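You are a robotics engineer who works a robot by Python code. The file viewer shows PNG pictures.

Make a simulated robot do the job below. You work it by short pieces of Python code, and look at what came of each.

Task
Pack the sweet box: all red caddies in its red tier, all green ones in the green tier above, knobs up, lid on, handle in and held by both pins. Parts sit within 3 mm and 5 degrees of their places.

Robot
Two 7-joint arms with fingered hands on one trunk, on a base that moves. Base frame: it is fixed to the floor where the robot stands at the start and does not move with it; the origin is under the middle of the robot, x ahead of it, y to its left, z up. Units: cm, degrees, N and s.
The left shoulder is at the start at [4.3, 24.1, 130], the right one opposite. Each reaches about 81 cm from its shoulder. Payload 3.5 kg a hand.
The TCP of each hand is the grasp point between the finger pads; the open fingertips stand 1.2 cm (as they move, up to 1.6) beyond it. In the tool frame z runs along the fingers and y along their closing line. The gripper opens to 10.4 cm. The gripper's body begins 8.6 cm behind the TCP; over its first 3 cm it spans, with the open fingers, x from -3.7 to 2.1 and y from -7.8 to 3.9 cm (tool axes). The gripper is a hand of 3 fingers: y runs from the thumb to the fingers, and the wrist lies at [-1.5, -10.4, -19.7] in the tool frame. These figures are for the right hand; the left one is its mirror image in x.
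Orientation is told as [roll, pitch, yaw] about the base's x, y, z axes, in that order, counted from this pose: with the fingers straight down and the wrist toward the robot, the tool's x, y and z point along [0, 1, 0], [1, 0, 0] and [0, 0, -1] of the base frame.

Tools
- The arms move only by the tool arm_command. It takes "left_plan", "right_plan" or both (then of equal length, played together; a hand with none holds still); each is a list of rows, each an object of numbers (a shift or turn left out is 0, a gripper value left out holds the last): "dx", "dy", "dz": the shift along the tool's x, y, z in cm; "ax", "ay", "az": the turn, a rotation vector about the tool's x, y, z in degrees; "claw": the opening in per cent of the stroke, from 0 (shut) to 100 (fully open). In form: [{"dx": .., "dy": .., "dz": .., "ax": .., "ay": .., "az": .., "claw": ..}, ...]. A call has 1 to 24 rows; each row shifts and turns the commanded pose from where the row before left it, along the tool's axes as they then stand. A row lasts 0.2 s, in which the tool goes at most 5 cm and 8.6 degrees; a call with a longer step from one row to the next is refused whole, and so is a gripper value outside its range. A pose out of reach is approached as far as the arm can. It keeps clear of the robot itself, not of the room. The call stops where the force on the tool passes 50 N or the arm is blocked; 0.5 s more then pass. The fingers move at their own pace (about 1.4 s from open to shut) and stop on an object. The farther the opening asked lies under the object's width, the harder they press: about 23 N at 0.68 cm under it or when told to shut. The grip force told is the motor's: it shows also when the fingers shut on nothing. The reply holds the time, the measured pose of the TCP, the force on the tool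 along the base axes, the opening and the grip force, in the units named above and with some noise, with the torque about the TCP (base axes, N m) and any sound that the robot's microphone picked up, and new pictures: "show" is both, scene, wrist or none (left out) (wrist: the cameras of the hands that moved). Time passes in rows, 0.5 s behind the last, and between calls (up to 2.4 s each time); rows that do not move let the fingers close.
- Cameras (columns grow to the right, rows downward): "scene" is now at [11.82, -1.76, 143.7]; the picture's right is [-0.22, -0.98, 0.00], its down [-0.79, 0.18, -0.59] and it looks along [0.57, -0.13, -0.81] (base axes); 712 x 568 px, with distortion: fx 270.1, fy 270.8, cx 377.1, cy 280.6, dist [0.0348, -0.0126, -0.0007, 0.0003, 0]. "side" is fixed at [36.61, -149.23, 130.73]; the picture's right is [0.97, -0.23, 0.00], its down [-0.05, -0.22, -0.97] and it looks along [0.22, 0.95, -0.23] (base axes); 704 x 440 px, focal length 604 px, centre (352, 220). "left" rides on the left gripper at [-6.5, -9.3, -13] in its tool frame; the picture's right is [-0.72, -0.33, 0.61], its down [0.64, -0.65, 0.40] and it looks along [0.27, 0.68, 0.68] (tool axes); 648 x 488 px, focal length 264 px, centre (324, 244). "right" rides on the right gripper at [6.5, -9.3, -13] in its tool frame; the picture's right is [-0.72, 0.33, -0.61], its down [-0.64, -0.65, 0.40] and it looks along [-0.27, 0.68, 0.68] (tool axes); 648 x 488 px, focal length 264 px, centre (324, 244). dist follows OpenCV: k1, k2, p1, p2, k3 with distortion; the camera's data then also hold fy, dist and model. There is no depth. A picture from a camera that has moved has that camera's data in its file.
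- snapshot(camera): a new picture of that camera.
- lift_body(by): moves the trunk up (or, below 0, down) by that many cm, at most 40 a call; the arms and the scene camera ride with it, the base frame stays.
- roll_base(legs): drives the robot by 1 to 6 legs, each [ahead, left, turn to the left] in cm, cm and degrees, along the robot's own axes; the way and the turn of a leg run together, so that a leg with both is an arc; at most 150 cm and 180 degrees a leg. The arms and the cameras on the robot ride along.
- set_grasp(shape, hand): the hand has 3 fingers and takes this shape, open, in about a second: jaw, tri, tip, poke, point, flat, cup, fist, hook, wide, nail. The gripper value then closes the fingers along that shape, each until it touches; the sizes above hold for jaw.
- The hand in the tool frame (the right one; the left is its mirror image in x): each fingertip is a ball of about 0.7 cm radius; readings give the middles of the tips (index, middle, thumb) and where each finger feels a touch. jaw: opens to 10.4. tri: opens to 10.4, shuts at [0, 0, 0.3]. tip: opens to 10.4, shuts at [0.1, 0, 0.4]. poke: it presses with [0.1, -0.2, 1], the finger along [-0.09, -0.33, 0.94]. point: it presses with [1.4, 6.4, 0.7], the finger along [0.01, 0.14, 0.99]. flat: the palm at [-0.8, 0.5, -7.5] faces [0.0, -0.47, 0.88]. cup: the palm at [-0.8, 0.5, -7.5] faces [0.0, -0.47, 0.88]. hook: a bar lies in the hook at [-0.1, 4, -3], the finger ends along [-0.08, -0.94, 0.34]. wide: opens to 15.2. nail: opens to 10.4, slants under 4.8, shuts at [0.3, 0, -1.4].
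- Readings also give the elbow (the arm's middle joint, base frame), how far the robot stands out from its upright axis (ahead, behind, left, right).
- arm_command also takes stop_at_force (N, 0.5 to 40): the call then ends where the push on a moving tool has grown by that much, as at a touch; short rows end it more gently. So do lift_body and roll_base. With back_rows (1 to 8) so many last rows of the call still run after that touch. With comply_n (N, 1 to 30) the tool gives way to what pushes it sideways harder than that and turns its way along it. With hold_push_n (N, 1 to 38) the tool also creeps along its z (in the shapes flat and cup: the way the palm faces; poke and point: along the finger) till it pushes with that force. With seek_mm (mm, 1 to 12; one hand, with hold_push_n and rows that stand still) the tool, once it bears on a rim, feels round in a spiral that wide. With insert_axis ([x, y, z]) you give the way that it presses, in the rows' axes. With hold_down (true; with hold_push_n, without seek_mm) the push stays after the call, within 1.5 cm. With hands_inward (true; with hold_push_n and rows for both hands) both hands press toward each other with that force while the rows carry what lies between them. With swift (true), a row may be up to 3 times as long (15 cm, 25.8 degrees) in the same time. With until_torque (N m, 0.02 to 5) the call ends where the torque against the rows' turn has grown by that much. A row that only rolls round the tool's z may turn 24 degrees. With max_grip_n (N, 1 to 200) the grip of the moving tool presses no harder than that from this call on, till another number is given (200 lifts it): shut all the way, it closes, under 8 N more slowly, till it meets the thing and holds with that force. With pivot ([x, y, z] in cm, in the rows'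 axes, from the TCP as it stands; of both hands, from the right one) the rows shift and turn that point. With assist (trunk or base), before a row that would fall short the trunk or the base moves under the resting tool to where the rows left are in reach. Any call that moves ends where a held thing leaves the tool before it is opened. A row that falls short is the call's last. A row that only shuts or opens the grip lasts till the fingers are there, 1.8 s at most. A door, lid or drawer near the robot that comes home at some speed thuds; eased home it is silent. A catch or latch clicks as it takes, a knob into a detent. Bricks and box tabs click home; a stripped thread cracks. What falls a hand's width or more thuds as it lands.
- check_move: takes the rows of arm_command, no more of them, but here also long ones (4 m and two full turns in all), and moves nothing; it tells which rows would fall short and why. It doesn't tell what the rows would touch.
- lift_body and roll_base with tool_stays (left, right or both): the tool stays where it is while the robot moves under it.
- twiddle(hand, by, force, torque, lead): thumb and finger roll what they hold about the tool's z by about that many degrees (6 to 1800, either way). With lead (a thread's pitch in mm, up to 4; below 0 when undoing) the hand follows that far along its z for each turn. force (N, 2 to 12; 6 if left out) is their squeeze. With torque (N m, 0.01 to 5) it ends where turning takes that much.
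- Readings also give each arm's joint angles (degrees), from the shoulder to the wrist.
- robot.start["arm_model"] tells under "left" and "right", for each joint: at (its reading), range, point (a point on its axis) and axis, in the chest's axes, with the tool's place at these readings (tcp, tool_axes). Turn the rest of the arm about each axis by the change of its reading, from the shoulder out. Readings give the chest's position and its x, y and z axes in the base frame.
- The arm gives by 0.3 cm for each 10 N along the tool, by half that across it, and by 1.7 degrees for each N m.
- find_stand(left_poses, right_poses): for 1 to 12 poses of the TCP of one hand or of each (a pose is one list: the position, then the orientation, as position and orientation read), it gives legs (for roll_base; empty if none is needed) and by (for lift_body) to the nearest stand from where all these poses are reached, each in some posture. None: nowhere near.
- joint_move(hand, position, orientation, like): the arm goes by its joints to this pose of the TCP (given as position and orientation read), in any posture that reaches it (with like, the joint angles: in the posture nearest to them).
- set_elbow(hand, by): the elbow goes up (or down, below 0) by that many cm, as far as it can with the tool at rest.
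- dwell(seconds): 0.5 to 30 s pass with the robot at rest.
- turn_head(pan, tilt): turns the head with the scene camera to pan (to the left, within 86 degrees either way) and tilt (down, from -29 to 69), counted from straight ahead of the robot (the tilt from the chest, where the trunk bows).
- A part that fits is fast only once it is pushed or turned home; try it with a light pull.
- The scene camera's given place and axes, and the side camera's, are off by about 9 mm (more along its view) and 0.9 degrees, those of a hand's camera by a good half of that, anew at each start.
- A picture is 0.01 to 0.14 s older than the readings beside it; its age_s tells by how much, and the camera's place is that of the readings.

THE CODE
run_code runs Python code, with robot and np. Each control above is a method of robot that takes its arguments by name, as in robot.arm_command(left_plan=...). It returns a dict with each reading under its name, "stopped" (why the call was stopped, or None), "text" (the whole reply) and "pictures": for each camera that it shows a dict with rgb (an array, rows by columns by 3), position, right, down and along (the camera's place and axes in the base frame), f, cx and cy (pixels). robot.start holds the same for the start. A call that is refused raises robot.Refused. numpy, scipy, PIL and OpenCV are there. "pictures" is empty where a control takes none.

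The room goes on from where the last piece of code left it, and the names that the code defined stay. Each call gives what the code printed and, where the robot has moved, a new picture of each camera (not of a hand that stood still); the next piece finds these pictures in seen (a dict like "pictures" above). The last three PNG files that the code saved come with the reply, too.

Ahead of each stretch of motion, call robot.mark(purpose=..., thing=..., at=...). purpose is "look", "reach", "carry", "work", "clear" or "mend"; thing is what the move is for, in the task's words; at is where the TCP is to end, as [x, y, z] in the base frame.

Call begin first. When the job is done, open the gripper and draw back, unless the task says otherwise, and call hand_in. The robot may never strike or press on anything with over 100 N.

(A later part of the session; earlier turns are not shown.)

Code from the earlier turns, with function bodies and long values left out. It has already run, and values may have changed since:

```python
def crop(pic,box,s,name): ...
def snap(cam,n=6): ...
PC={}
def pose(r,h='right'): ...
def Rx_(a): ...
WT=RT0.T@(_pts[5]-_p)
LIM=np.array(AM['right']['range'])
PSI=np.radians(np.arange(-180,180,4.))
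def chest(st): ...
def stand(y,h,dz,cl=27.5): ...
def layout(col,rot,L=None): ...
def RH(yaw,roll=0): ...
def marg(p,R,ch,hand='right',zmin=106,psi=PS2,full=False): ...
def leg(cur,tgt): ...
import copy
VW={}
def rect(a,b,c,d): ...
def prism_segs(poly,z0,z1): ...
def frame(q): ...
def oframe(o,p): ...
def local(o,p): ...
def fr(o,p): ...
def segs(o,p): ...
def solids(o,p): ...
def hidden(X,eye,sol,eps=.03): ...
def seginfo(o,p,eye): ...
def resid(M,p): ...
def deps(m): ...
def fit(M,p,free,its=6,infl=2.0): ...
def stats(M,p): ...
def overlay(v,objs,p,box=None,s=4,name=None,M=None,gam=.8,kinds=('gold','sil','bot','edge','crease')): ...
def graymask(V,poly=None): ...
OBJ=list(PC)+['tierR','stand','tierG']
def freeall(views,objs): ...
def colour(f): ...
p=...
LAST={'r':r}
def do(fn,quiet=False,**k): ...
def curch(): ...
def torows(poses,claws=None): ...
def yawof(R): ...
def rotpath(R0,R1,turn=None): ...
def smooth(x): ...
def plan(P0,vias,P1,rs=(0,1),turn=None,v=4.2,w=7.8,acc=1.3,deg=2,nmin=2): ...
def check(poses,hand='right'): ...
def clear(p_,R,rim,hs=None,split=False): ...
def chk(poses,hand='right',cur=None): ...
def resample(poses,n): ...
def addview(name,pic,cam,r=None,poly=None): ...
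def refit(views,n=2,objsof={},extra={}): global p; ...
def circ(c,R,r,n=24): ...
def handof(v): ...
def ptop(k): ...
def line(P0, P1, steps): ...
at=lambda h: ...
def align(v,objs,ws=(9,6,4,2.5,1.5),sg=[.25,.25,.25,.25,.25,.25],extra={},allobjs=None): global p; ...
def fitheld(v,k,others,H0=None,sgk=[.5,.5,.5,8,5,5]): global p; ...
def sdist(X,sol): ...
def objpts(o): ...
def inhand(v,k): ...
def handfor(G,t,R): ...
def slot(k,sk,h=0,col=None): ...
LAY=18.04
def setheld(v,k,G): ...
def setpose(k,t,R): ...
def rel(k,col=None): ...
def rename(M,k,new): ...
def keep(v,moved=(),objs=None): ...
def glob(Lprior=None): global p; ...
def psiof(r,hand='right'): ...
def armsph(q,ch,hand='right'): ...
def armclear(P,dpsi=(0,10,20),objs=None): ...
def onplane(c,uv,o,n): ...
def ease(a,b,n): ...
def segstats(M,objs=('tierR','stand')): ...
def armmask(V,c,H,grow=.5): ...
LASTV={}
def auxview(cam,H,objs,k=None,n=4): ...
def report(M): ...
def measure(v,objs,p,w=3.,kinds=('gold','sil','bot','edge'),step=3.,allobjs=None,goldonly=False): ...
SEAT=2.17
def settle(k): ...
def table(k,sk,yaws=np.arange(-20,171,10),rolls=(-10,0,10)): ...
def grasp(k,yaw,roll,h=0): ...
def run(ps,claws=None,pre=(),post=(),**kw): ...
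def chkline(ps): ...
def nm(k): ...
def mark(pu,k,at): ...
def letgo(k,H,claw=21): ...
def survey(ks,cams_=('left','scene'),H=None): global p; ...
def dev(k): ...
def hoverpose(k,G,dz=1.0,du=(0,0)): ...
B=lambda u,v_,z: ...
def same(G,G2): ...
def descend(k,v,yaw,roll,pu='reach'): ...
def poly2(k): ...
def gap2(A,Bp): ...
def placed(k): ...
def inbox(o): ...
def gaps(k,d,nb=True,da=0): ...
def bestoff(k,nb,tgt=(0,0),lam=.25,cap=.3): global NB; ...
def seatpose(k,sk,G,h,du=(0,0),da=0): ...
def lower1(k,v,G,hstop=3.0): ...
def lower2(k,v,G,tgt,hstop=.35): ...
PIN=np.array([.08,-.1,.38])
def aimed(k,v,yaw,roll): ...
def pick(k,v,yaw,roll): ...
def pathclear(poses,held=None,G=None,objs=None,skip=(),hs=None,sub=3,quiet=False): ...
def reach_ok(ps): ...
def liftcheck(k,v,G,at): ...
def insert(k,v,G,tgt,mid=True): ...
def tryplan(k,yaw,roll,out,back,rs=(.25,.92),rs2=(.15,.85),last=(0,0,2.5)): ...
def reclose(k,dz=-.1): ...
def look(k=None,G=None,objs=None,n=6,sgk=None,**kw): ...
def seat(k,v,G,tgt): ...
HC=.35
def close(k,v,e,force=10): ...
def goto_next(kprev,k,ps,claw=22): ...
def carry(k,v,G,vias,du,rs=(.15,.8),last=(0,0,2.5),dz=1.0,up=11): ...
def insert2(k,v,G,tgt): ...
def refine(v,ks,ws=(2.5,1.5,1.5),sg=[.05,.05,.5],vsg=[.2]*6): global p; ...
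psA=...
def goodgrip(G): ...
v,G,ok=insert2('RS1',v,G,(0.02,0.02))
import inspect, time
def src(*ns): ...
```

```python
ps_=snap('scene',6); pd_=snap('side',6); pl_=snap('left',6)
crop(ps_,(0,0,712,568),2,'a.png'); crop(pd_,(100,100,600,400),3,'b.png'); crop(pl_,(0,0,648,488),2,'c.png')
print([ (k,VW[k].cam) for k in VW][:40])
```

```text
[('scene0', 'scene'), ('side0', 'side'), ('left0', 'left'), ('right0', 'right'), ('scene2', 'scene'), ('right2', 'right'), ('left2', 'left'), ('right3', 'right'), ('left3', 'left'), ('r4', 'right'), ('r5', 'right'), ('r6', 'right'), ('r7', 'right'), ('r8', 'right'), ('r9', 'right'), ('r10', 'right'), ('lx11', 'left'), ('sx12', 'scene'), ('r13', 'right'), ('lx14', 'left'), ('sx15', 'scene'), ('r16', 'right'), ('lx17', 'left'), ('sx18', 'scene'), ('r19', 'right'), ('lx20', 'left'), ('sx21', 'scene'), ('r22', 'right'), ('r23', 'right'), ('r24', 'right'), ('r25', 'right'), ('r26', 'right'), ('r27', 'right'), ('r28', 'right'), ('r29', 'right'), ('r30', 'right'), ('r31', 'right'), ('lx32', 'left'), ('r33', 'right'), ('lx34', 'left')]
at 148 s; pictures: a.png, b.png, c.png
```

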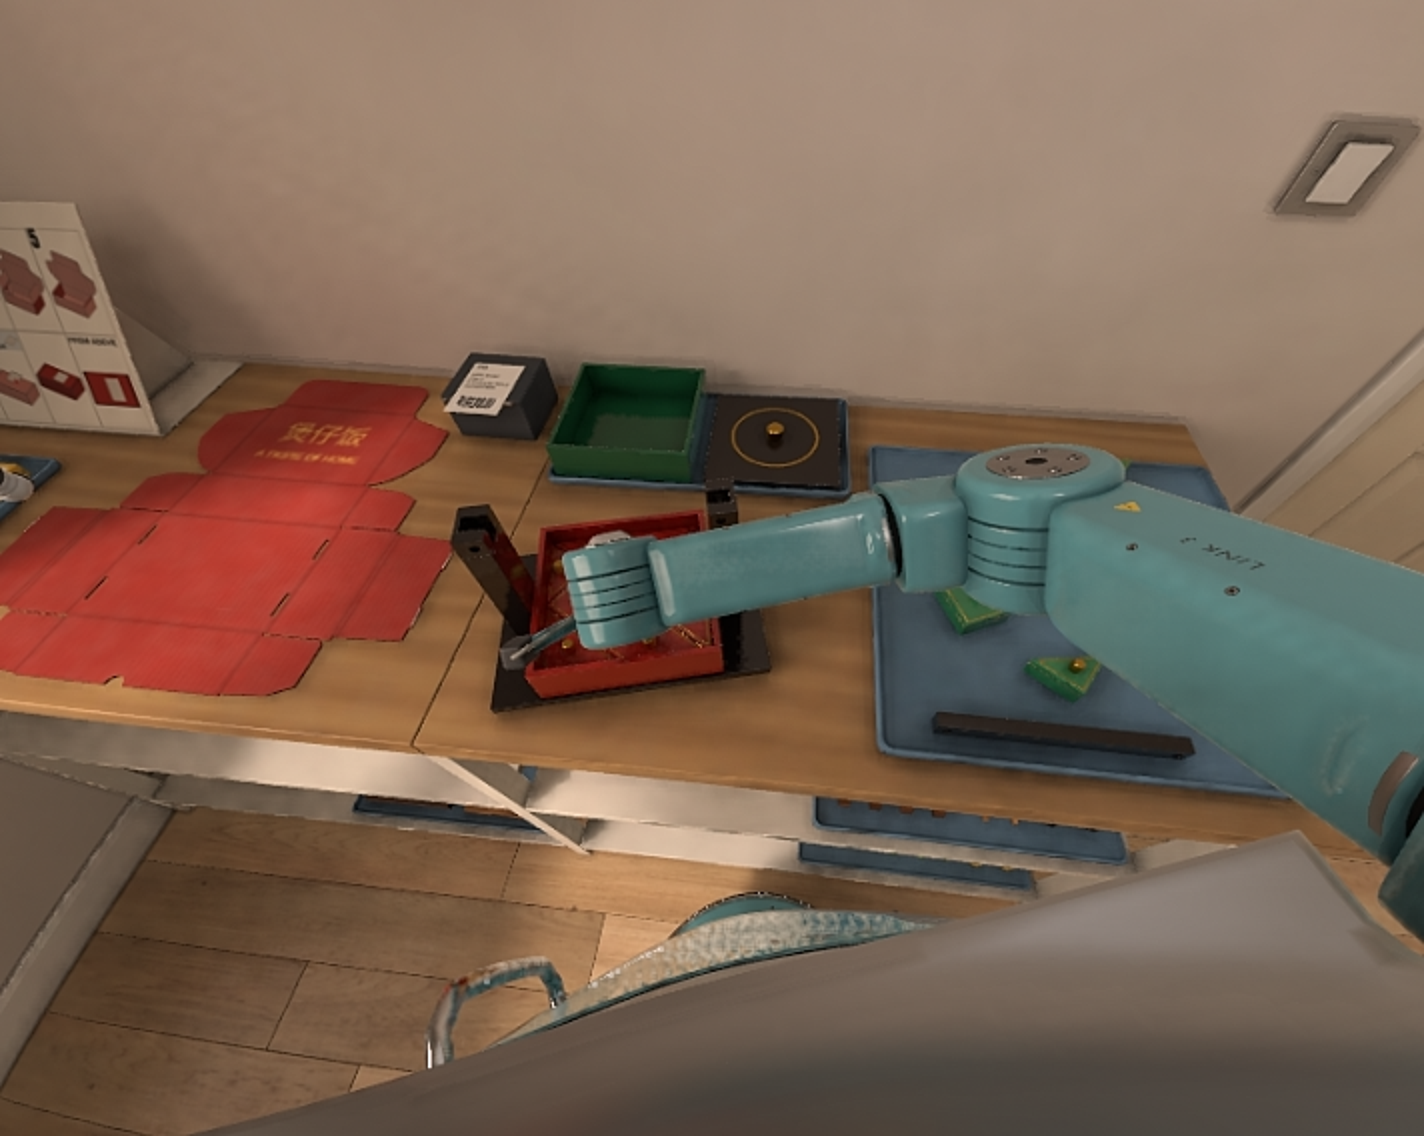

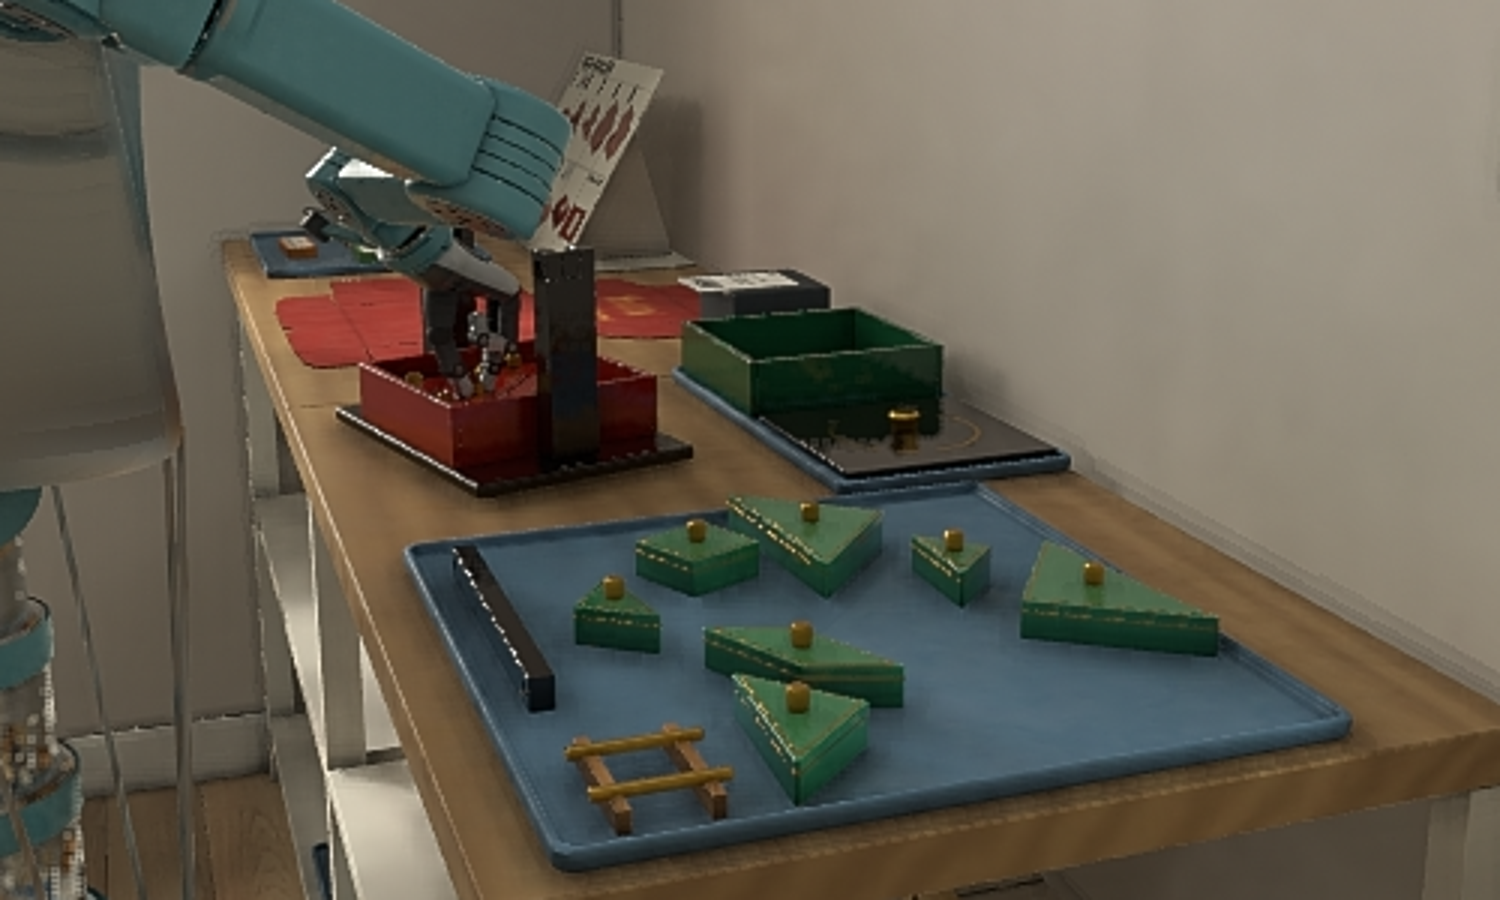

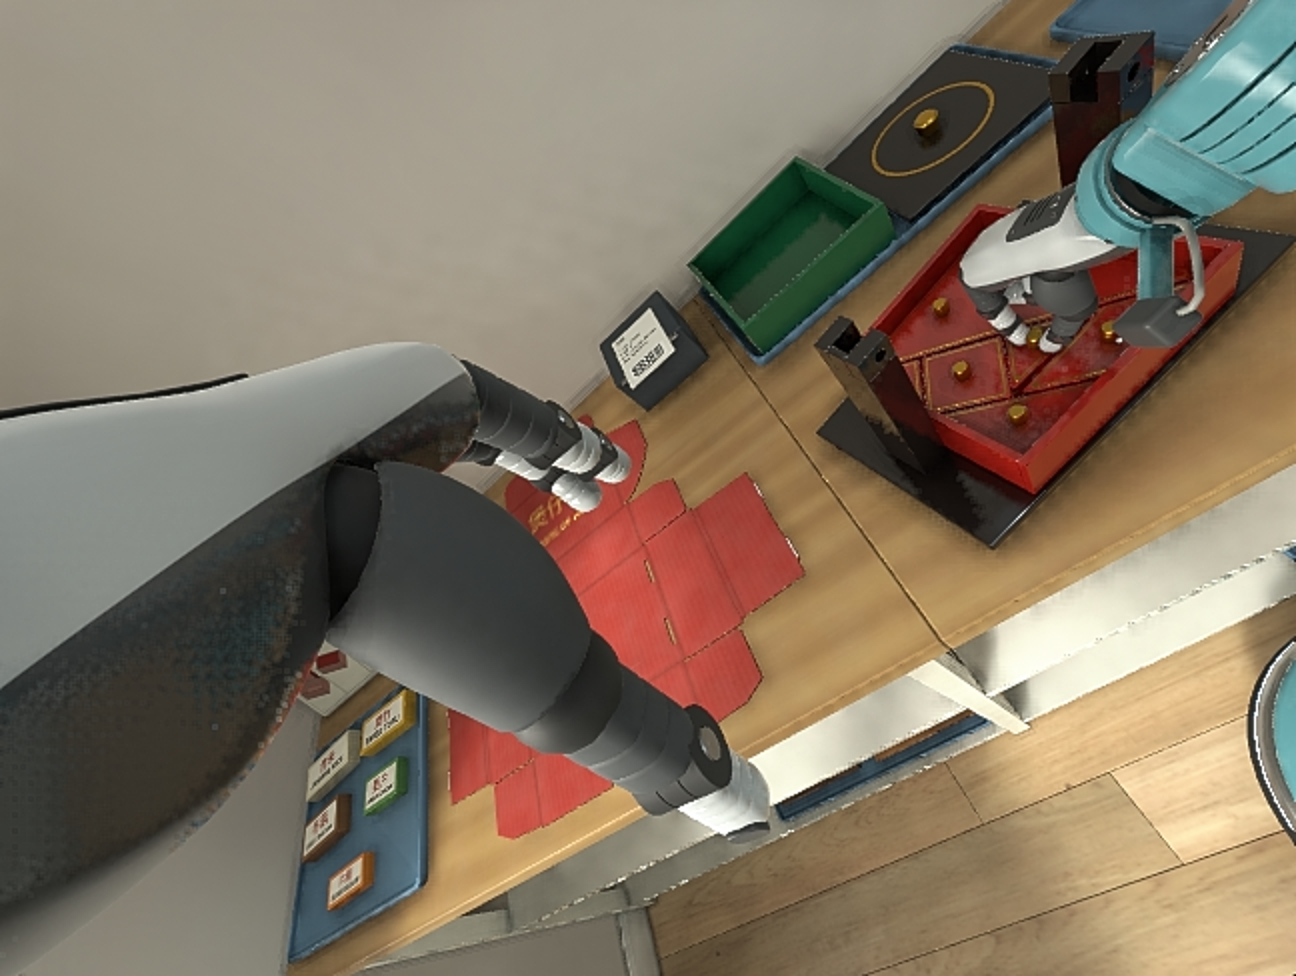

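```python
def RP_(yaw,pitch=0,roll=0):
    # pitch>0: fingers point forward (wrist lower and farther back); roll about the horizontal closing direction
    return RH(yaw,roll)@Rx_(np.radians(-pitch))
print(RP_(0,18), RP_(0,18)@WT, RP_(0,18,15)@WT)
rimG=93.39+5.23
def slotG(sk):
    s=layout('G',0,LAY)[sk]; return B(s[0],s[1],rimG-SEAT+HC), s[2]+p['tierR'][3]
GPLAN={'GL1':('Lb',-40,55),'GL2':('La',69,80),'GM':('M',77,50),'GP':('P',-29,50),'GS2':('Sw',105,110),'GQ':('Q',44,80),'GS1':('Si',-25,80)}
for k,(sk,a,b) in GPLAN.items(): print(k,sk,slotG(sk),p[k])
RG,tG=fr('tierG',p); wallG=tG+RG@[-9.38,0,-2.8]
post=[s for s in solids('stand',p)]
def armc(P,ch,sol=post,zmin=100):
    o=marg(P[0],P[1],ch,zmin=zmin,full=True)
    if o is None: return -99,-99
    Q,mg,el=o; b,i=np.unravel_index(mg.argmax(),mg.shape); out=[]
    ok=np.argwhere(mg>max(5,mg.max()-25))
    if len(ok)==0: return mg.max(),-99
    for b,i in ok[::2]:
        s=armsph(Q[b,i],ch); out.append((sdist(s[:,:3],sol)-s[:,3]).min())
    return mg.max(),min(out),max(out)
for st in [stand(y,h,dz,26.5) for y,h,dz in [(-10,33,0),(-6,33,0),(-6,40,0),(-10,40,0),(-12,45,0),(-10,33,-6),(-12,40,-6),(-15,45,-10),(-2,30,0),(-4,25,0)]]:
    ch=chest(st); o=[]
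    print(np.round(st,1),'tier',np.round(armc((wallG,RP_(8,18)),ch),1),np.round(armc((wallG,RP_(8,18,12)),ch),1),'up %d'%marg(wallG+[-3,-1,20],RP_(8,18),ch),'place',[int(marg(B(-9.38,0,z),RP_(21,18),ch,zmin=100)) for z in (110,96)],
      'lid',[int(max(marg([83.4,-4.3,91.5],RP_(y,pt),ch,zmin=100) for y in range(-20,61,10))) for pt in (0,15)],
      'bar',int(marg([44.5,-41,88.5],RH(7),ch,zmin=100)),int(marg(B(0,0,105),RH(21),ch)),
      'pins',[int(marg(x,RH(97),ch,zmin=100)) for x in ([48,-59,89.5],[48.5,-64,89.5])],[int(marg(B(-5,v_,104.6),RH(111),ch)) for v_ in (11,-11)])
    print('      ',' '.join('%s %d/%d'%(k,marg([*p[k][:2],90.5],RH(a),ch,zmin=100),min(marg(slotG(sk)[0]+[0,0,z],RH(b),ch) for z in (0,12))) for k,(sk,a,b) in GPLAN.items()))
```

```text
[[ 0.    0.95  0.31]
 [ 1.    0.    0.  ]
 [ 0.    0.31 -0.95]] [-16.03  -1.51  15.53] [-16.03  -5.47  14.62]
GL1 Lb (array([48.16, 12.44, 96.8 ]), np.float64(-69.02347063607866)) [  82.6   -46.98 -163.89]
GL2 La (array([44.7 ,  4.67, 96.8 ]), np.float64(20.976529363921347)) [ 68.25 -30.29  10.23]
GM M (array([58.08,  3.37, 96.8 ]), np.float64(-24.023470636078653)) [ 59.26 -61.36   3.27]
GP P (array([50.63, -0.3 , 96.8 ]), np.float64(20.976529363921347)) [ 61.75 -52.69 121.39]
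GS2 Sw (array([55.72, 13.73, 96.8 ]), np.float64(200.97652936392134)) [  52.26  -42.25 -164.92]
GQ Q (array([54.53,  8.44, 96.8 ]), np.float64(20.976529363921347)) [  59.55  -32.53 -104.86]
GS1 Si (array([51.39,  4.02, 96.8 ]), np.float64(110.97652936392134)) [ 76.11 -38.64   6.06]
[  7.5 -10.   33.    0. ] tier [21.9 -0.9  2.6] [27.2 -2.3  1.5] up 30 place [2, 10] lid [20, 38] bar 11 25 pins [19, 10] [42, 23]
       GL1 30/29 GL2 35/14 GM -99/28 GP 30/9 GS2 26/43 GQ 32/38 GS1 35/24
[ 7. -6. 33.  0.] tier [27.4 -1.5  2.6] [34.4 -2.7  1.7] up 35 place [-5, 8] lid [26, 42] bar 17 17 pins [18, -99] [34, 21]
       GL1 20/22 GL2 37/8 GM -99/24 GP 31/5 GS2 25/52 GQ 32/32 GS1 35/20
[ 7. -6. 40.  0.] tier [43.1 -2.2  2.3] [51.1 -2.2  0.8] up 32 place [-10, 5] lid [40, 45] bar 12 11 pins [10, -99] [27, 15]
       GL1 27/15 GL2 37/2 GM -99/17 GP 27/-1 GS2 19/44 GQ 28/25 GS1 37/13
[  7.5 -10.   40.    0. ] tier [30.  -2.3  2.5] [39.6 -3.1  1.4] up 32 place [-2, 6] lid [36, 46] bar 9 18 pins [15, -99] [34, 17]
       GL1 37/22 GL2 37/7 GM -99/21 GP 26/3 GS2 22/50 GQ 29/30 GS1 37/17
[  7.8 -12.   45.    0. ] tier [36.7 -2.4  2.3] [45.9 -3.3  1.1] up 30 place [-1, 6] lid [42, 45] bar 3 17 pins [12, 10] [33, 14]
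       GL1 37/21 GL2 38/5 GM -99/19 GP 25/1 GS2 18/46 GQ 25/27 GS1 37/15
[  7.5 -10.   33.   -6. ] tier [29.7 -2.7  2.6] [29.1 -3.6  1.2] up 29 place [2, 8] lid [31, 48] bar 2 24 pins [13, 11] [41, 22]
       GL1 31/30 GL2 28/14 GM 12/29 GP 23/10 GS2 21/46 GQ 25/38 GS1 27/25
[  7.8 -12.   40.   -6. ] tier [30.6 -3.7  2.4] [40.1 -4.2  0.7] up 31 place [1, 8] lid [42, 45] bar 0 21 pins [9, 8] [37, 17]
       GL1 29/27 GL2 30/11 GM 18/24 GP 18/6 GS2 16/46 GQ 20/33 GS1 28/20
[  8.2 -15.   45.  -10. ] tier [36.8 -4.6  1.9] [42.2 -3.4  0.4] up 31 place [5, 7] lid [43, 39] bar -7 23 pins [5, 3] [39, 15]
       GL1 24/27 GL2 24/10 GM 11/23 GP 13/5 GS2 14/43 GQ 12/32 GS1 25/19
[ 6.5 -2.  30.   0. ] tier [30.2 -1.8  2.6] [39.1 -2.6  1.5] up 35 place [-10, 4] lid [23, 40] bar 22 13 pins [-99, -99] [31, 22]
       GL1 -99/18 GL2 36/6 GM -99/23 GP 33/4 GS2 26/51 GQ 35/31 GS1 36/19
[ 6.8 -4.  25.   0. ] tier [25.4 -0.6  2.6] [27.4 -2.   1.5] up 29 place [-3, 10] lid [-2, 29] bar 19 21 pins [2, -99] [39, 28]
       GL1 -99/27 GL2 36/13 GM -99/30 GP 37/10 GS2 25/39 GQ 36/39 GS1 38/26
at 148 s; pictures: none, as the robot has not moved
```

```python
YW=np.arange(-60,171,10)
def gopts(st,rot=0,ks=None,verbose=False):
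    ch=chest(st); L=layout('G',rot,LAY); out={}
    Pk={k:np.array([marg([*p[k][:2],90.5],RH(a),ch,zmin=100) for a in YW]) for k in GPLAN}
    for sk,s in L.items():
        X=B(s[0],s[1],rimG-SEAT+HC); key=(rot,sk)
        if key not in CLG: CLG[key]=np.array([min(clear(X+[0,0,dz]-RH(y)@PIN,RH(y),rimG) for dz in (0,3,6)) for y in YW])
        mb=np.array([min(marg(X+[0,0,z],RH(b),ch,zmin=108) for z in (0,11)) for b in YW])
        for k in GPLAN:
            if k[1]!=sk[0]: continue
            best=(-99,)
            for sy in {'Q':(0,90,180,270),'P':(0,180)}.get(k[1],(0,)):
                d=(s[2]+p['tierR'][3]+sy-p[k][2]+180)%360-180
                a=YW-d; mp=np.interp(a,YW,Pk[k],left=-99,right=-99); sc=np.minimum(np.minimum(mp,mb),CLG[key]*30)
                sc2=np.minimum(sc,25)-abs(d)*.02; i=sc2.argmax()
                if sc2[i]>best[0]: best=(sc2[i],int(a[i]),int(YW[i]),int(mp[i]),int(mb[i]),round(CLG[key][i],1),sy)
            out[k,sk]=best
    res={k:(sk,out[k,sk]) for k,sk in [('GM','M'),('GQ','Q'),('GP','P')]}
    for (k1,k2),(s1,s2) in [(('GL1','GL2'),('La','Lb')),(('GS1','GS2'),('Si','Sw'))]:
        if min(out[k1,s1][0],out[k2,s2][0])<min(out[k1,s2][0],out[k2,s1][0]): s1,s2=s2,s1
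        res[k1]=(s1,out[k1,s1]); res[k2]=(s2,out[k2,s2])
    return min(v[1][0] for v in res.values()),res
CLG={}
print(psiof(LAST['r']))
t0=time.time()
for y in (-18,-15,-12,-9):
  for h in (25,33,41,49):
    for dz in (0,-5):
        st=stand(y,h,dz,26.5); ch=chest(st); a=armc((wallG+[0,0,.3],RP_(8,14)),ch)
        if a[0]<5: continue
        g=[gopts(st,r)[0] for r in (0,90,180,270)]
        print(y,h,dz,'tier',np.round(a,1),'place',[int(marg(B(-9.38,0,z),RP_(21,18),ch,zmin=100)) for z in (98,96)],'lid',[int(max(marg([83.4,-4.3,91.5],RP_(y,pt),ch,zmin=100) for y in range(-20,61,10))) for pt in (0,10)],'green',np.round(g),
          'bar',int(marg([44.5,-41,88.5],RH(7),ch,zmin=100)),int(marg(B(0,0,107),RH(21),ch)),'pins',[int(marg(x,RH(97),ch,zmin=100)) for x in ([48,-59,89.5],[48.5,-64,89.5])],[int(marg(B(-5,v_,104.6),RH(111),ch)) for v_ in (11,-11)])
print(time.time()-t0)
```

```text
(np.int64(0), np.float64(-77.0))
-18 41 -5 tier [16.2 -1.   2.8] place [16, 16] lid [34, 46] green [ 13. -28.  12.  15.] bar -5 32 pins [11, 10] [37, 21]
-18 49 0 tier [26.5 -0.7  2.9] place [12, 9] lid [41, 45] green [  6. -28.  12.  15.] bar -1 25 pins [13, 11] [41, 15]
-18 49 -5 tier [33.8 -2.9  2.8] place [13, 12] lid [42, 42] green [  6. -28.  12.  11.] bar -3 24 pins [9, 7] [40, 14]
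-15 41 0 tier [19.1  0.1  3. ] place [12, 11] lid [31, 42] green [  9. -28.  10.  15.] bar 6 26 pins [15, 15] [44, 19]
-15 41 -5 tier [29.7 -2.5  2.7] place [12, 13] lid [39, 46] green [  9. -28.  12.  15.] bar -1 26 pins [11, 8] [43, 18]
-15 49 0 tier [38.2 -1.7  2.9] place [9, 7] lid [44, 43] green [  3. -28.  10.   7.] bar -1 18 pins [12, 11] [35, 12]
-15 49 -5 tier [41.8 -2.7  2.5] place [6, 9] lid [42, 40] green [  3. -28.  10.  10.] bar -3 18 pins [8, 5] [34, 11]
-12 33 0 tier [7.9 1.2 3.3] place [12, 12] lid [16, 32] green [ 11. -46.  10.   7.] bar 9 28 pins [19, 19] [36, 24]
-12 33 -5 tier [24.5 -1.6  3.1] place [11, 13] lid [27, 40] green [ 11. -28.  10.  12.] bar 0 28 pins [13, 13] [37, 23]
-12 41 0 tier [27.6 -1.4  2.9] place [10, 8] lid [35, 45] green [  5. -28.  10.   1.] bar 7 20 pins [14, 14] [37, 17]
-12 41 -5 tier [32.6 -3.   2.9] place [6, 8] lid [43, 46] green [  5. -28.  10.   7.] bar 2 20 pins [9, 9] [36, 16]
-12 49 0 tier [45.2 -2.4  2.9] place [7, 5] lid [43, 42] green [ -2. -28.  10.  -4.] bar 0 12 pins [11, -7] [29, 10]
-12 49 -5 tier [40.2 -3.4  2.8] place [1, 3] lid [37, 37] green [ -2. -28.   8.   4.] bar -3 12 pins [7, 6] [27, 9]
-9 25 -5 tier [15.  -0.5  2.8] place [11, 12] lid [5, 28] green [ 14. -99.  10.   1.] bar 4 30 pins [18, 16] [29, 29]
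-9 33 0 tier [25.3 -0.6  3. ] place [10, 9] lid [22, 35] green [  7. -99.  10.  -4.] bar 13 22 pins [19, -99] [40, 22]
-9 33 -5 tier [29.9 -2.3  2.9] place [5, 7] lid [31, 44] green [  7. -46.  10.   1.] bar 5 22 pins [13, 12] [39, 21]
-9 41 0 tier [36.9 -2.   2.9] place [6, 5] lid [39, 44] green [  2. -50.  10. -70.] bar 8 14 pins [14, -99] [31, 15]
-9 41 -5 tier [42.3 -2.9  2.6] place [0, 2] lid [42, 43] green [  1. -28.  10.  -2.] bar 7 14 pins [9, 5] [30, 14]
-9 49 0 tier [43.9 -2.7  2.9] place [2, 5] lid [41, 39] green [ -3. -49.  10. -99.] bar 0 7 pins [11, -99] [23, 9]
-9 49 -5 tier [39.3 -4.   2.9] place [-4, -2] lid [35, 33] green [ -3. -28.   7. -70.] bar -1 6 pins [5, -99] [22, 8]
9.688106060028076
at 148 s; pictures: none, as the robot has not moved
```

```python
for y,h in [(-15,41),(-16,42),(-17,44),(-14,38)]:
    st=stand(y,h,0,26.5); ch=chest(st); print(np.round(st,1),'tier',np.round(armc((wallG+[0,0,.3],RP_(8,14)),ch),1),'place',[int(marg(B(-9.38,0,z),RP_(21,18),ch,zmin=100)) for z in (98,96)])
    for r in (0,270):
        g=gopts(st,r); print('  ',r,round(g[0]),' '.join('%s>%s%s'%(k,s,tuple(float(x) for x in v[1:])) for k,(s,v) in g[1].items()))
    PL=pose(LAST['r'],'left'); print('   left stays margin',marg(*PL,ch,'left',psi=PSI,zmin=100), 'now',marg(*PL,curch(),'left',psi=PSI,zmin=100))
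print(LIM)
print(leg((8.6,-17.99,24.9),stand(-15,41,0,26.5)))
```

```text
[  8.2 -15.   41.    0. ] tier [19.1  0.1  3. ] place [12, 11]
   0 9 GM>M(87.0, 60.0, 18.0, 29.0, 0.6, 0.0) GQ>Q(54.0, 90.0, 27.0, 40.0, 1.4, 270.0) GP>P(-49.0, 30.0, 28.0, 10.0, 0.4, 180.0) GL1>Lb(-54.0, 40.0, 36.0, 33.0, 1.0, 0.0) GL2>La(109.0, 120.0, 29.0, 29.0, 1.5, 0.0) GS1>Si(-14.0, 90.0, 36.0, 26.0, 1.8, 0.0) GS2>Sw(104.0, 110.0, 23.0, 46.0, 0.7, 0.0)
   270 15 GM>M(87.0, -30.0, 18.0, 19.0, 0.6, 0.0) GQ>Q(54.0, 90.0, 27.0, 25.0, 1.3, 0.0) GP>P(110.0, 100.0, 23.0, 21.0, 0.9, 180.0) GL1>Lb(-44.0, -40.0, 37.0, 19.0, 0.8, 0.0) GL2>La(79.0, 0.0, 36.0, 25.0, 0.8, 0.0) GS1>Si(-14.0, 0.0, 36.0, 25.0, 3.2, 0.0) GS2>Sw(104.0, 20.0, 23.0, 23.0, 0.6, 0.0)
   left stays margin 16.94570787839416 now 9.057317038379779
[  8.3 -16.   42.    0. ] tier [16.5  0.3  3. ] place [12, 11]
   0 9 GM>M(97.0, 70.0, 17.0, 32.0, 0.6, 0.0) GQ>Q(54.0, 90.0, 26.0, 41.0, 1.4, 270.0) GP>P(-49.0, 30.0, 28.0, 11.0, 0.4, 180.0) GL1>Lb(-54.0, 40.0, 36.0, 34.0, 1.0, 0.0) GL2>La(99.0, 110.0, 34.0, 25.0, 2.0, 0.0) GS1>Si(-14.0, 90.0, 36.0, 27.0, 1.8, 0.0) GS2>Sw(104.0, 110.0, 22.0, 46.0, 0.7, 0.0)
   270 16 GM>M(97.0, -20.0, 17.0, 20.0, 0.6, 0.0) GQ>Q(54.0, 90.0, 26.0, 25.0, 1.3, 0.0) GP>P(110.0, 100.0, 24.0, 22.0, 0.9, 180.0) GL1>Lb(-44.0, -40.0, 36.0, 19.0, 0.8, 0.0) GL2>La(79.0, 0.0, 37.0, 25.0, 0.8, 0.0) GS1>Si(-14.0, 0.0, 36.0, 25.0, 3.2, 0.0) GS2>Sw(104.0, 20.0, 22.0, 24.0, 0.6, 0.0)
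   left stays margin 19.238677544033294 now 9.057317038379779
[  8.4 -17.   44.    0. ] tier [17.2  0.1  2.9] place [12, 11]
   0 9 GM>M(97.0, 70.0, 20.0, 31.0, 0.6, 0.0) GQ>Q(54.0, 90.0, 25.0, 40.0, 1.4, 270.0) GP>P(-49.0, 30.0, 26.0, 10.0, 0.4, 180.0) GL1>Lb(-54.0, 40.0, 35.0, 34.0, 1.0, 0.0) GL2>La(109.0, 120.0, 31.0, 29.0, 1.5, 0.0) GS1>Si(-14.0, 90.0, 36.0, 26.0, 1.8, 0.0) GS2>Sw(104.0, 110.0, 21.0, 46.0, 0.7, 0.0)
   270 17 GM>M(97.0, -20.0, 20.0, 20.0, 0.6, 0.0) GQ>Q(54.0, 90.0, 25.0, 25.0, 1.3, 0.0) GP>P(110.0, 100.0, 22.0, 22.0, 0.9, 180.0) GL1>Lb(-44.0, -40.0, 36.0, 19.0, 0.8, 0.0) GL2>La(79.0, 0.0, 37.0, 25.0, 0.8, 0.0) GS1>Si(-14.0, 0.0, 36.0, 25.0, 3.2, 0.0) GS2>Sw(104.0, 20.0, 21.0, 24.0, 0.6, 0.0)
   left stays margin 22.528088304894254 now 9.057317038379779
[  8. -14.  38.   0.] tier [14.7  0.6  3.1] place [12, 11]
   0 10 GM>M(-2.0, -30.0, 28.0, 22.0, 0.5, 0.0) GQ>Q(44.0, 80.0, 26.0, 38.0, 1.1, 270.0) GP>P(-49.0, 30.0, 29.0, 11.0, 0.4, 180.0) GL1>Lb(-54.0, 40.0, 36.0, 34.0, 1.0, 0.0) GL2>La(99.0, 110.0, 33.0, 26.0, 2.0, 0.0) GS1>Si(-24.0, 80.0, 36.0, 25.0, 1.8, 0.0) GS2>Sw(104.0, 110.0, 25.0, 44.0, 0.7, 0.0)
   270 11 GM>M(87.0, -30.0, 13.0, 20.0, 0.6, 0.0) GQ>Q(54.0, 90.0, 29.0, 27.0, 1.3, 0.0) GP>P(110.0, 100.0, 22.0, 23.0, 0.9, 180.0) GL1>Lb(-44.0, -40.0, 38.0, 20.0, 0.8, 0.0) GL2>La(79.0, 0.0, 35.0, 25.0, 0.8, 0.0) GS1>Si(-14.0, 0.0, 36.0, 25.0, 3.2, 0.0) GS2>Sw(104.0, 20.0, 25.0, 25.0, 0.6, 0.0)
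   left stays margin 13.014314260548758 now 9.057317038379779
[[ -66.  170.]
 [ -23.  147.]
 [-147.  147.]
 [   2.  144.]
 [-164.  164.]
 [-115.  115.]
 [-172.  172.]]
[1.2698125147484915, 2.751846774351841, 16.1]
at 148 s; pictures: none, as the robot has not moved
```

```python
v='r103'; H=handof(v); print(dev('RS1'))
P1=(np.array([58,9.5,106.5]),RP_(18,6))
ps=plan(H,[H[0]+[0,0,9],np.array([52,7.5,104.])],P1,rs=(.3,1),v=4.0,acc=1.2); print(len(ps))
c=pathclear(ps,skip=('RS1',)); ok=reach_ok(ps)
st=stand(-17,44,0,26.5); print(marg(*P1,chest(st)), marg(*P1,curch()), ok)
if ok and c.min()>.2:
    settle('RS1'); r=letgo('RS1',H,22); print(r['right_opening'],r.get('right_touch'),r['stopped'])
    mark('clear','red caddies',P1[0]); r=run(ps)
    REDS=[k for k in PC if k[0]=='R']; survey(REDS)
    overlay(LASTV['left'],OBJ,p,(380,0,648,290),4,'a.png'); crop(VW[LASTV['left']].pic,(400,60,648,270),5,'b.png')
```

```text
[ 0.12 -0.01 -2.12  0.03  0.76  0.22]
10
  hand: -0.2 0.2 1.4 2.9 5.6 6.3 7.0 6.9 7.0 min RP
32.935716988674244 24.232381900839925 True
at 148 s; pictures: scene, side
```

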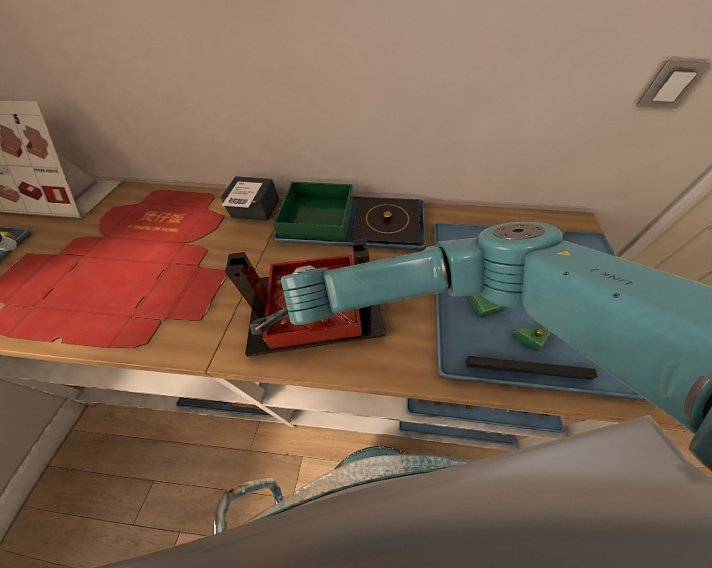

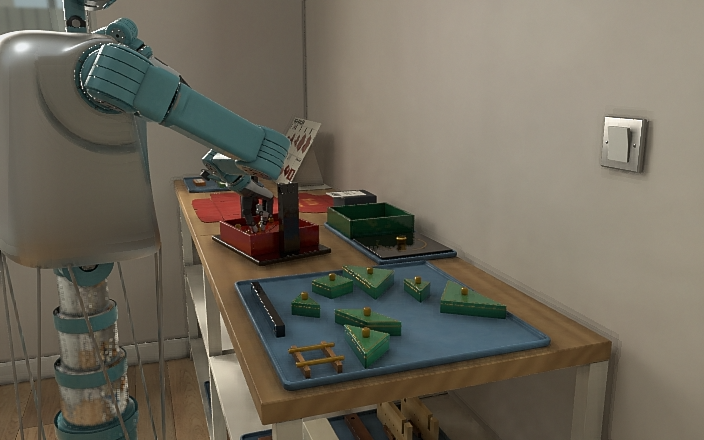

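```python
settle('RS1'); r=letgo('RS1',H,22); print(r['right_opening'],r.get('right_touch'),r['stopped'])
mark('clear','red caddies',P1[0]); r=run(ps)
REDS=[k for k in PC if k[0]=='R']; survey(REDS)
overlay(LASTV['left'],OBJ,p,(380,0,648,290),4,'a.png'); crop(VW[LASTV['left']].pic,(400,60,648,270),5,'b.png')
```

```text
2.9 [None, None, [0.44, -2.95, 1.14]] None
arm_command t 151.8 stop None | [57.82, 9.58, 106.27] [-0.2, -5.6, 18.2] F [0.6, 0.4, 0.2] open 2.41 grip 0.1 
   q [80.4, 0.6, -81.6, 76.8, 32.9, -87.6, 80.0] elb [47.9, -23.29, 123.41] tips [[0.03, 1.95, 0.37], [-0.88, -0.5, -4.65], [-0.03, -1.92, 0.32]] chest [10.55, -17.1, 129.93]
   > right joints allow a turn about the tool's z of: [50.0, -110.0]
    lx105/RL1:37+22g/0.08 lx105/RL2:37+35g/0.18 lx105/RQ:25+31g/0.18 lx105/RM:27+23g/0.31 lx105/RS1:22+24g/0.16 lx105/RS2:3+5g/0.20 lx105/RP:34+38g/0.13 sx106/RL1:22+0g/0.24 sx106/RL2:31+5g/0.40 sx106/RQ:13+2g/0.22 sx106/RM:14+1g/0.64 sx106/RS1:13+0g/0.50 sx106/RS2:10+0g/0.26 sx106/RP:16+3g/0.20
    RL1 [-0.   -0.05  0.45 -0.   -0.    0.  ] sd [0.03 0.02 0.35]
    RL2 [ 0.05  0.02 -0.64 -0.   -0.    0.  ] sd [0.02 0.02 0.25]
    RQ [ 0.04  0.1  -0.54 -0.   -0.    0.  ] sd [0.02 0.02 0.65]
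    RM [-0.03  0.03 -0.05 -0.   -0.    0.  ] sd [0.04 0.08 0.37]
    RS1 [ 0.14 -0.02 -2.92 -0.   -0.    0.  ] sd [0.02 0.03 0.6 ]
    RS2 [ 0.07  0.09 -0.12 -0.   -0.    0.  ] sd [0.07 0.04 1.15]
    RP [-0.02 -0.01  1.04 -0.   -0.    0.  ] sd [0.01 0.03 0.29]
at 152 s; pictures: scene, right, side, a.png, b.png
```

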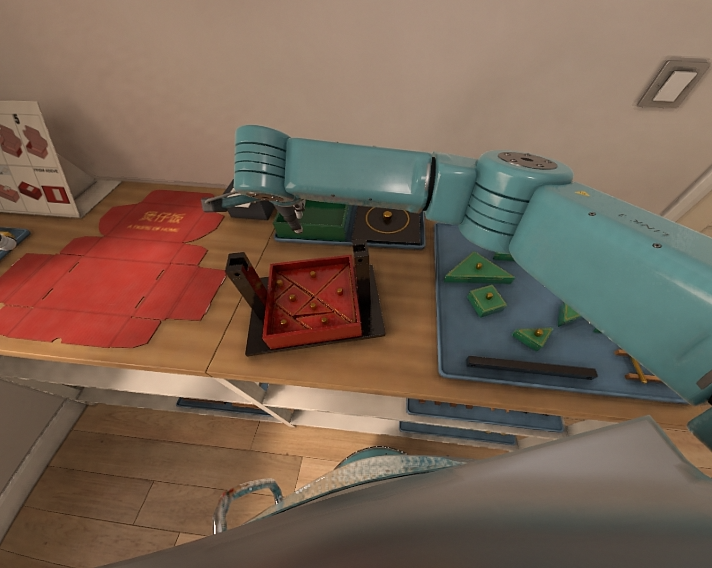

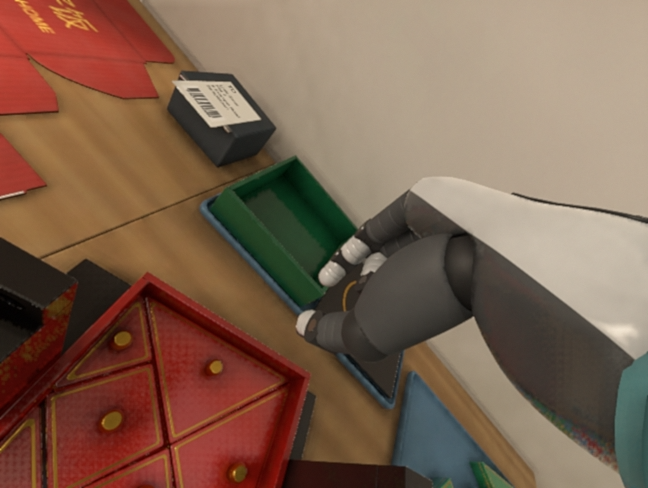

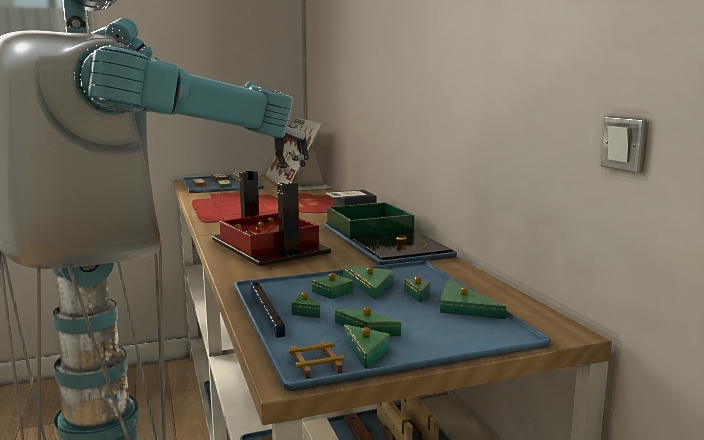

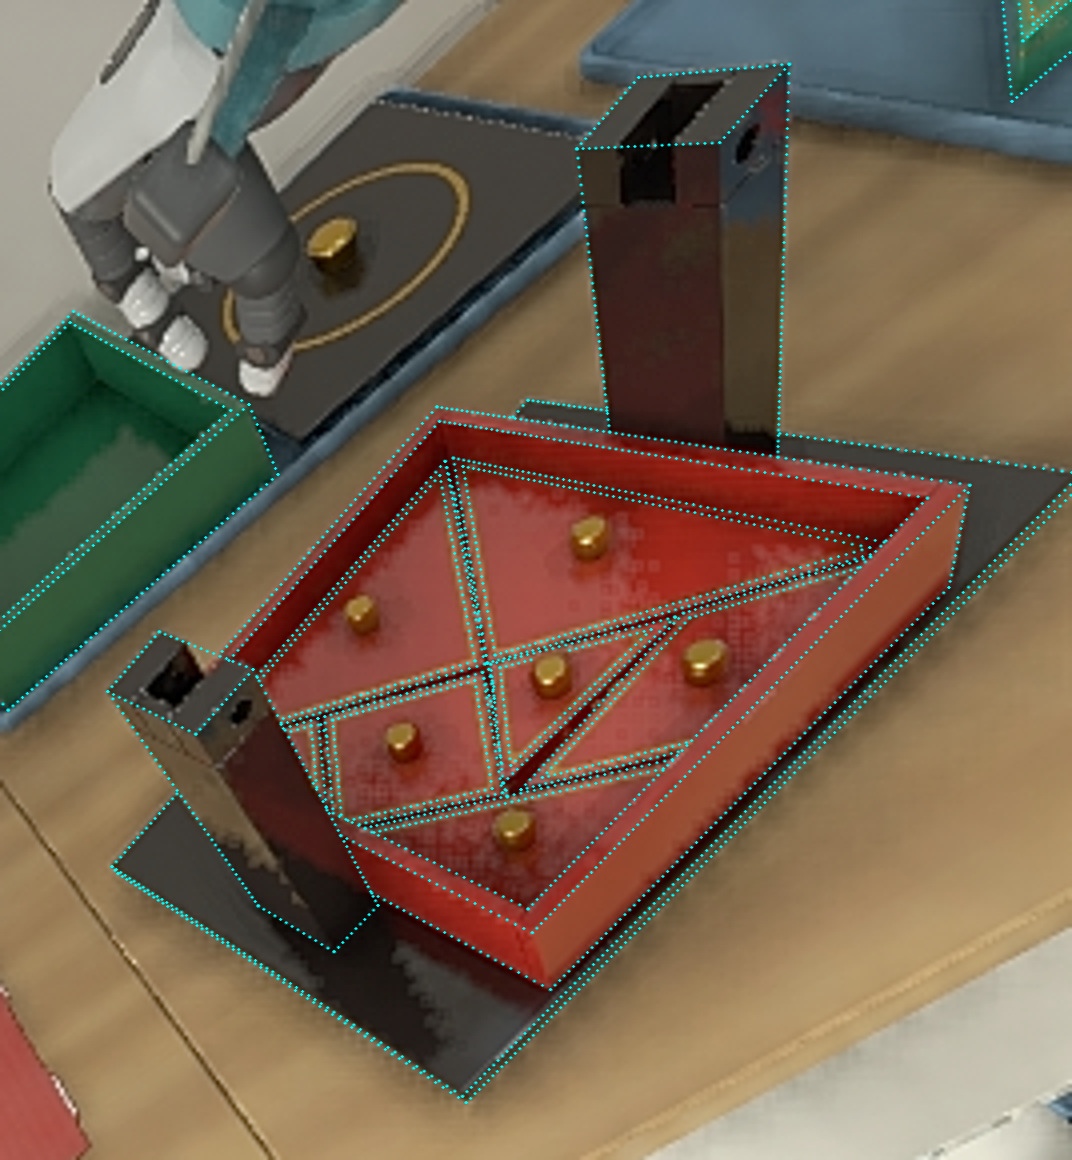

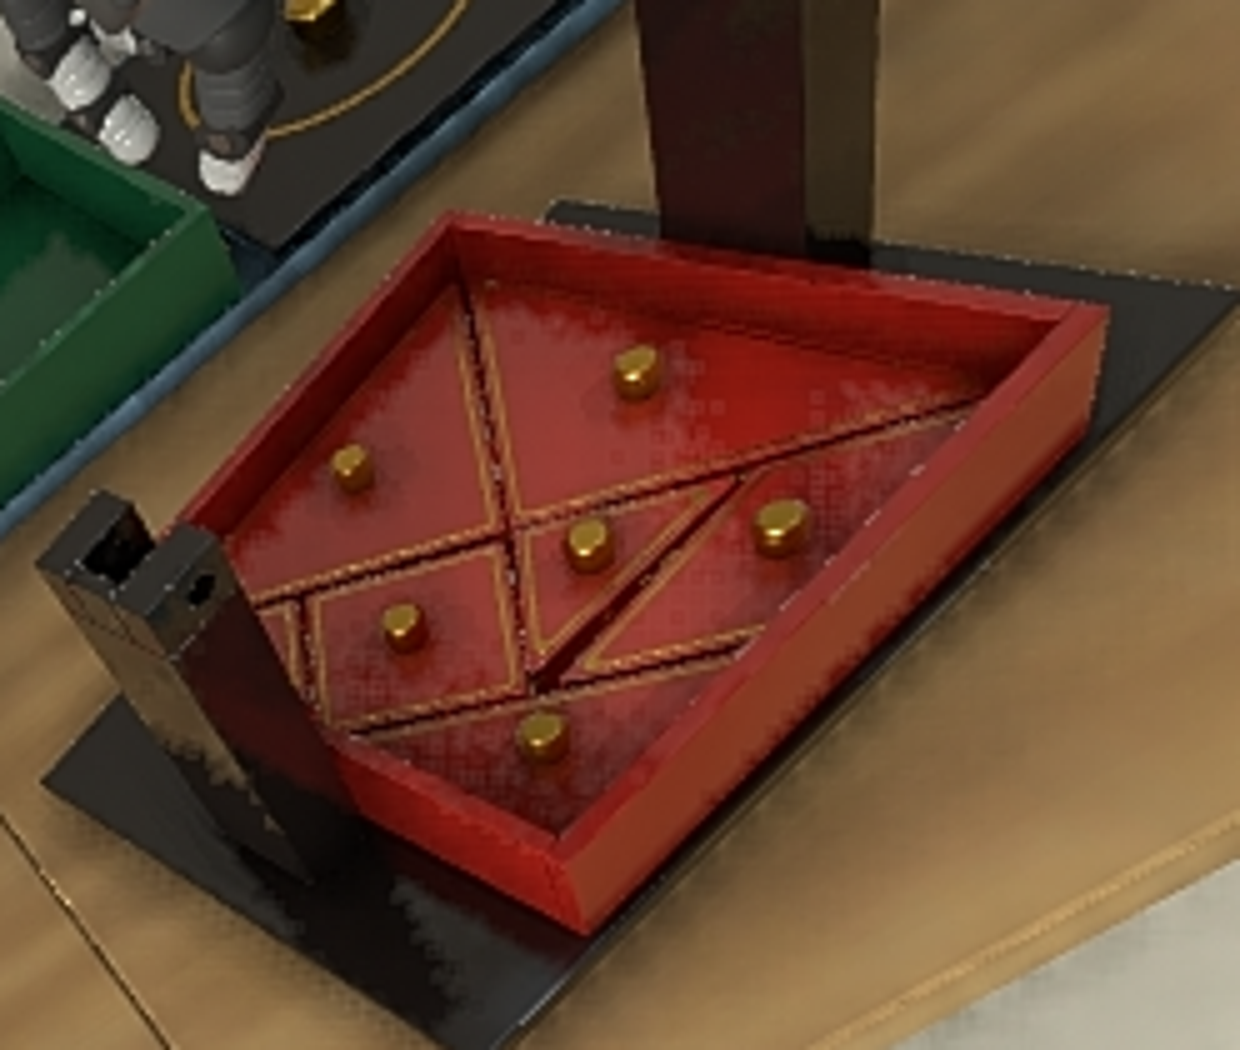

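```python
v=look(quiet=False); va=auxview('left',handof(v),OBJ,n=10)
for vs in ([v],[va],[v,va]):
    q=copy.deepcopy(p)
    for w in (2,1.5,1.5):
        M=[m for u in vs for m in measure(u,REDS,q,w,allobjs=OBJ,kinds=('gold',),step=2)]
        q,SD=fit(M,q,{k:(None,[.2,.2,3]) for k in REDS})
    pp=p; p=q; print(vs,' '.join('%s%s(%.1f)'%(k,dev(k)[:3],SD[k][2]) for k in REDS)); 
    if len(vs)<2: p=pp
overlay(v,OBJ,p,(0,140,420,488),3,'a.png')
```

```text
r107 dv [ 0.05  0.08 -0.04 -0.04 -0.06 -0.01] hand [ 57.82   9.56 106.4 ] [-0.31 -5.78 18.23]
    r107/GL2:3+0g/0.25 r107/RL1:97+117g/0.28 r107/GL1:21+8g/0.27 r107/RL2:27+45g/0.20 r107/RQ:112+95g/0.16 r107/RM:38+28g/0.94 r107/RS1:15+24g/0.11 r107/RS2:83+63g/0.10 r107/tierR:325+0g/0.40 r107/stand:140+0g/0.28 r107/tierG:179+0g/0.54
['r107'] RL1[ 0.03 -0.06  0.42](0.1) RL2[ 0.07 -0.02 -0.63](0.1) RQ[ 0.04  0.09 -0.41](0.1) RM[-0.04  0.09 -0.18](0.3) RS1[ 0.13 -0.02 -3.34](0.5) RS2[ 0.08  0.09 -0.04](0.2) RP[-0.02 -0.01  1.04](3.0)
['lx108'] RL1[ 0.01 -0.05  0.35](0.4) RL2[ 0.06  0.02 -0.74](0.3) RQ[ 0.04  0.09 -0.38](0.6) RM[-0.03  0.03 -0.1 ](0.3) RS1[ 0.15 -0.03 -3.08](0.6) RS2[ 0.08  0.09 -0.64](2.0) RP[-0.02 -0.    1.08](0.3)
['r107', 'lx108'] RL1[ 0.03 -0.06  0.42](0.1) RL2[ 0.07 -0.01 -0.69](0.1) RQ[ 0.04  0.1  -0.41](0.1) RM[-0.03  0.07  0.15](0.2) RS1[ 0.14 -0.03 -3.18](0.3) RS2[ 0.08  0.09 -0.04](0.2) RP[-0.02 -0.    1.08](0.3)
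at 152 s; pictures: a.png
```

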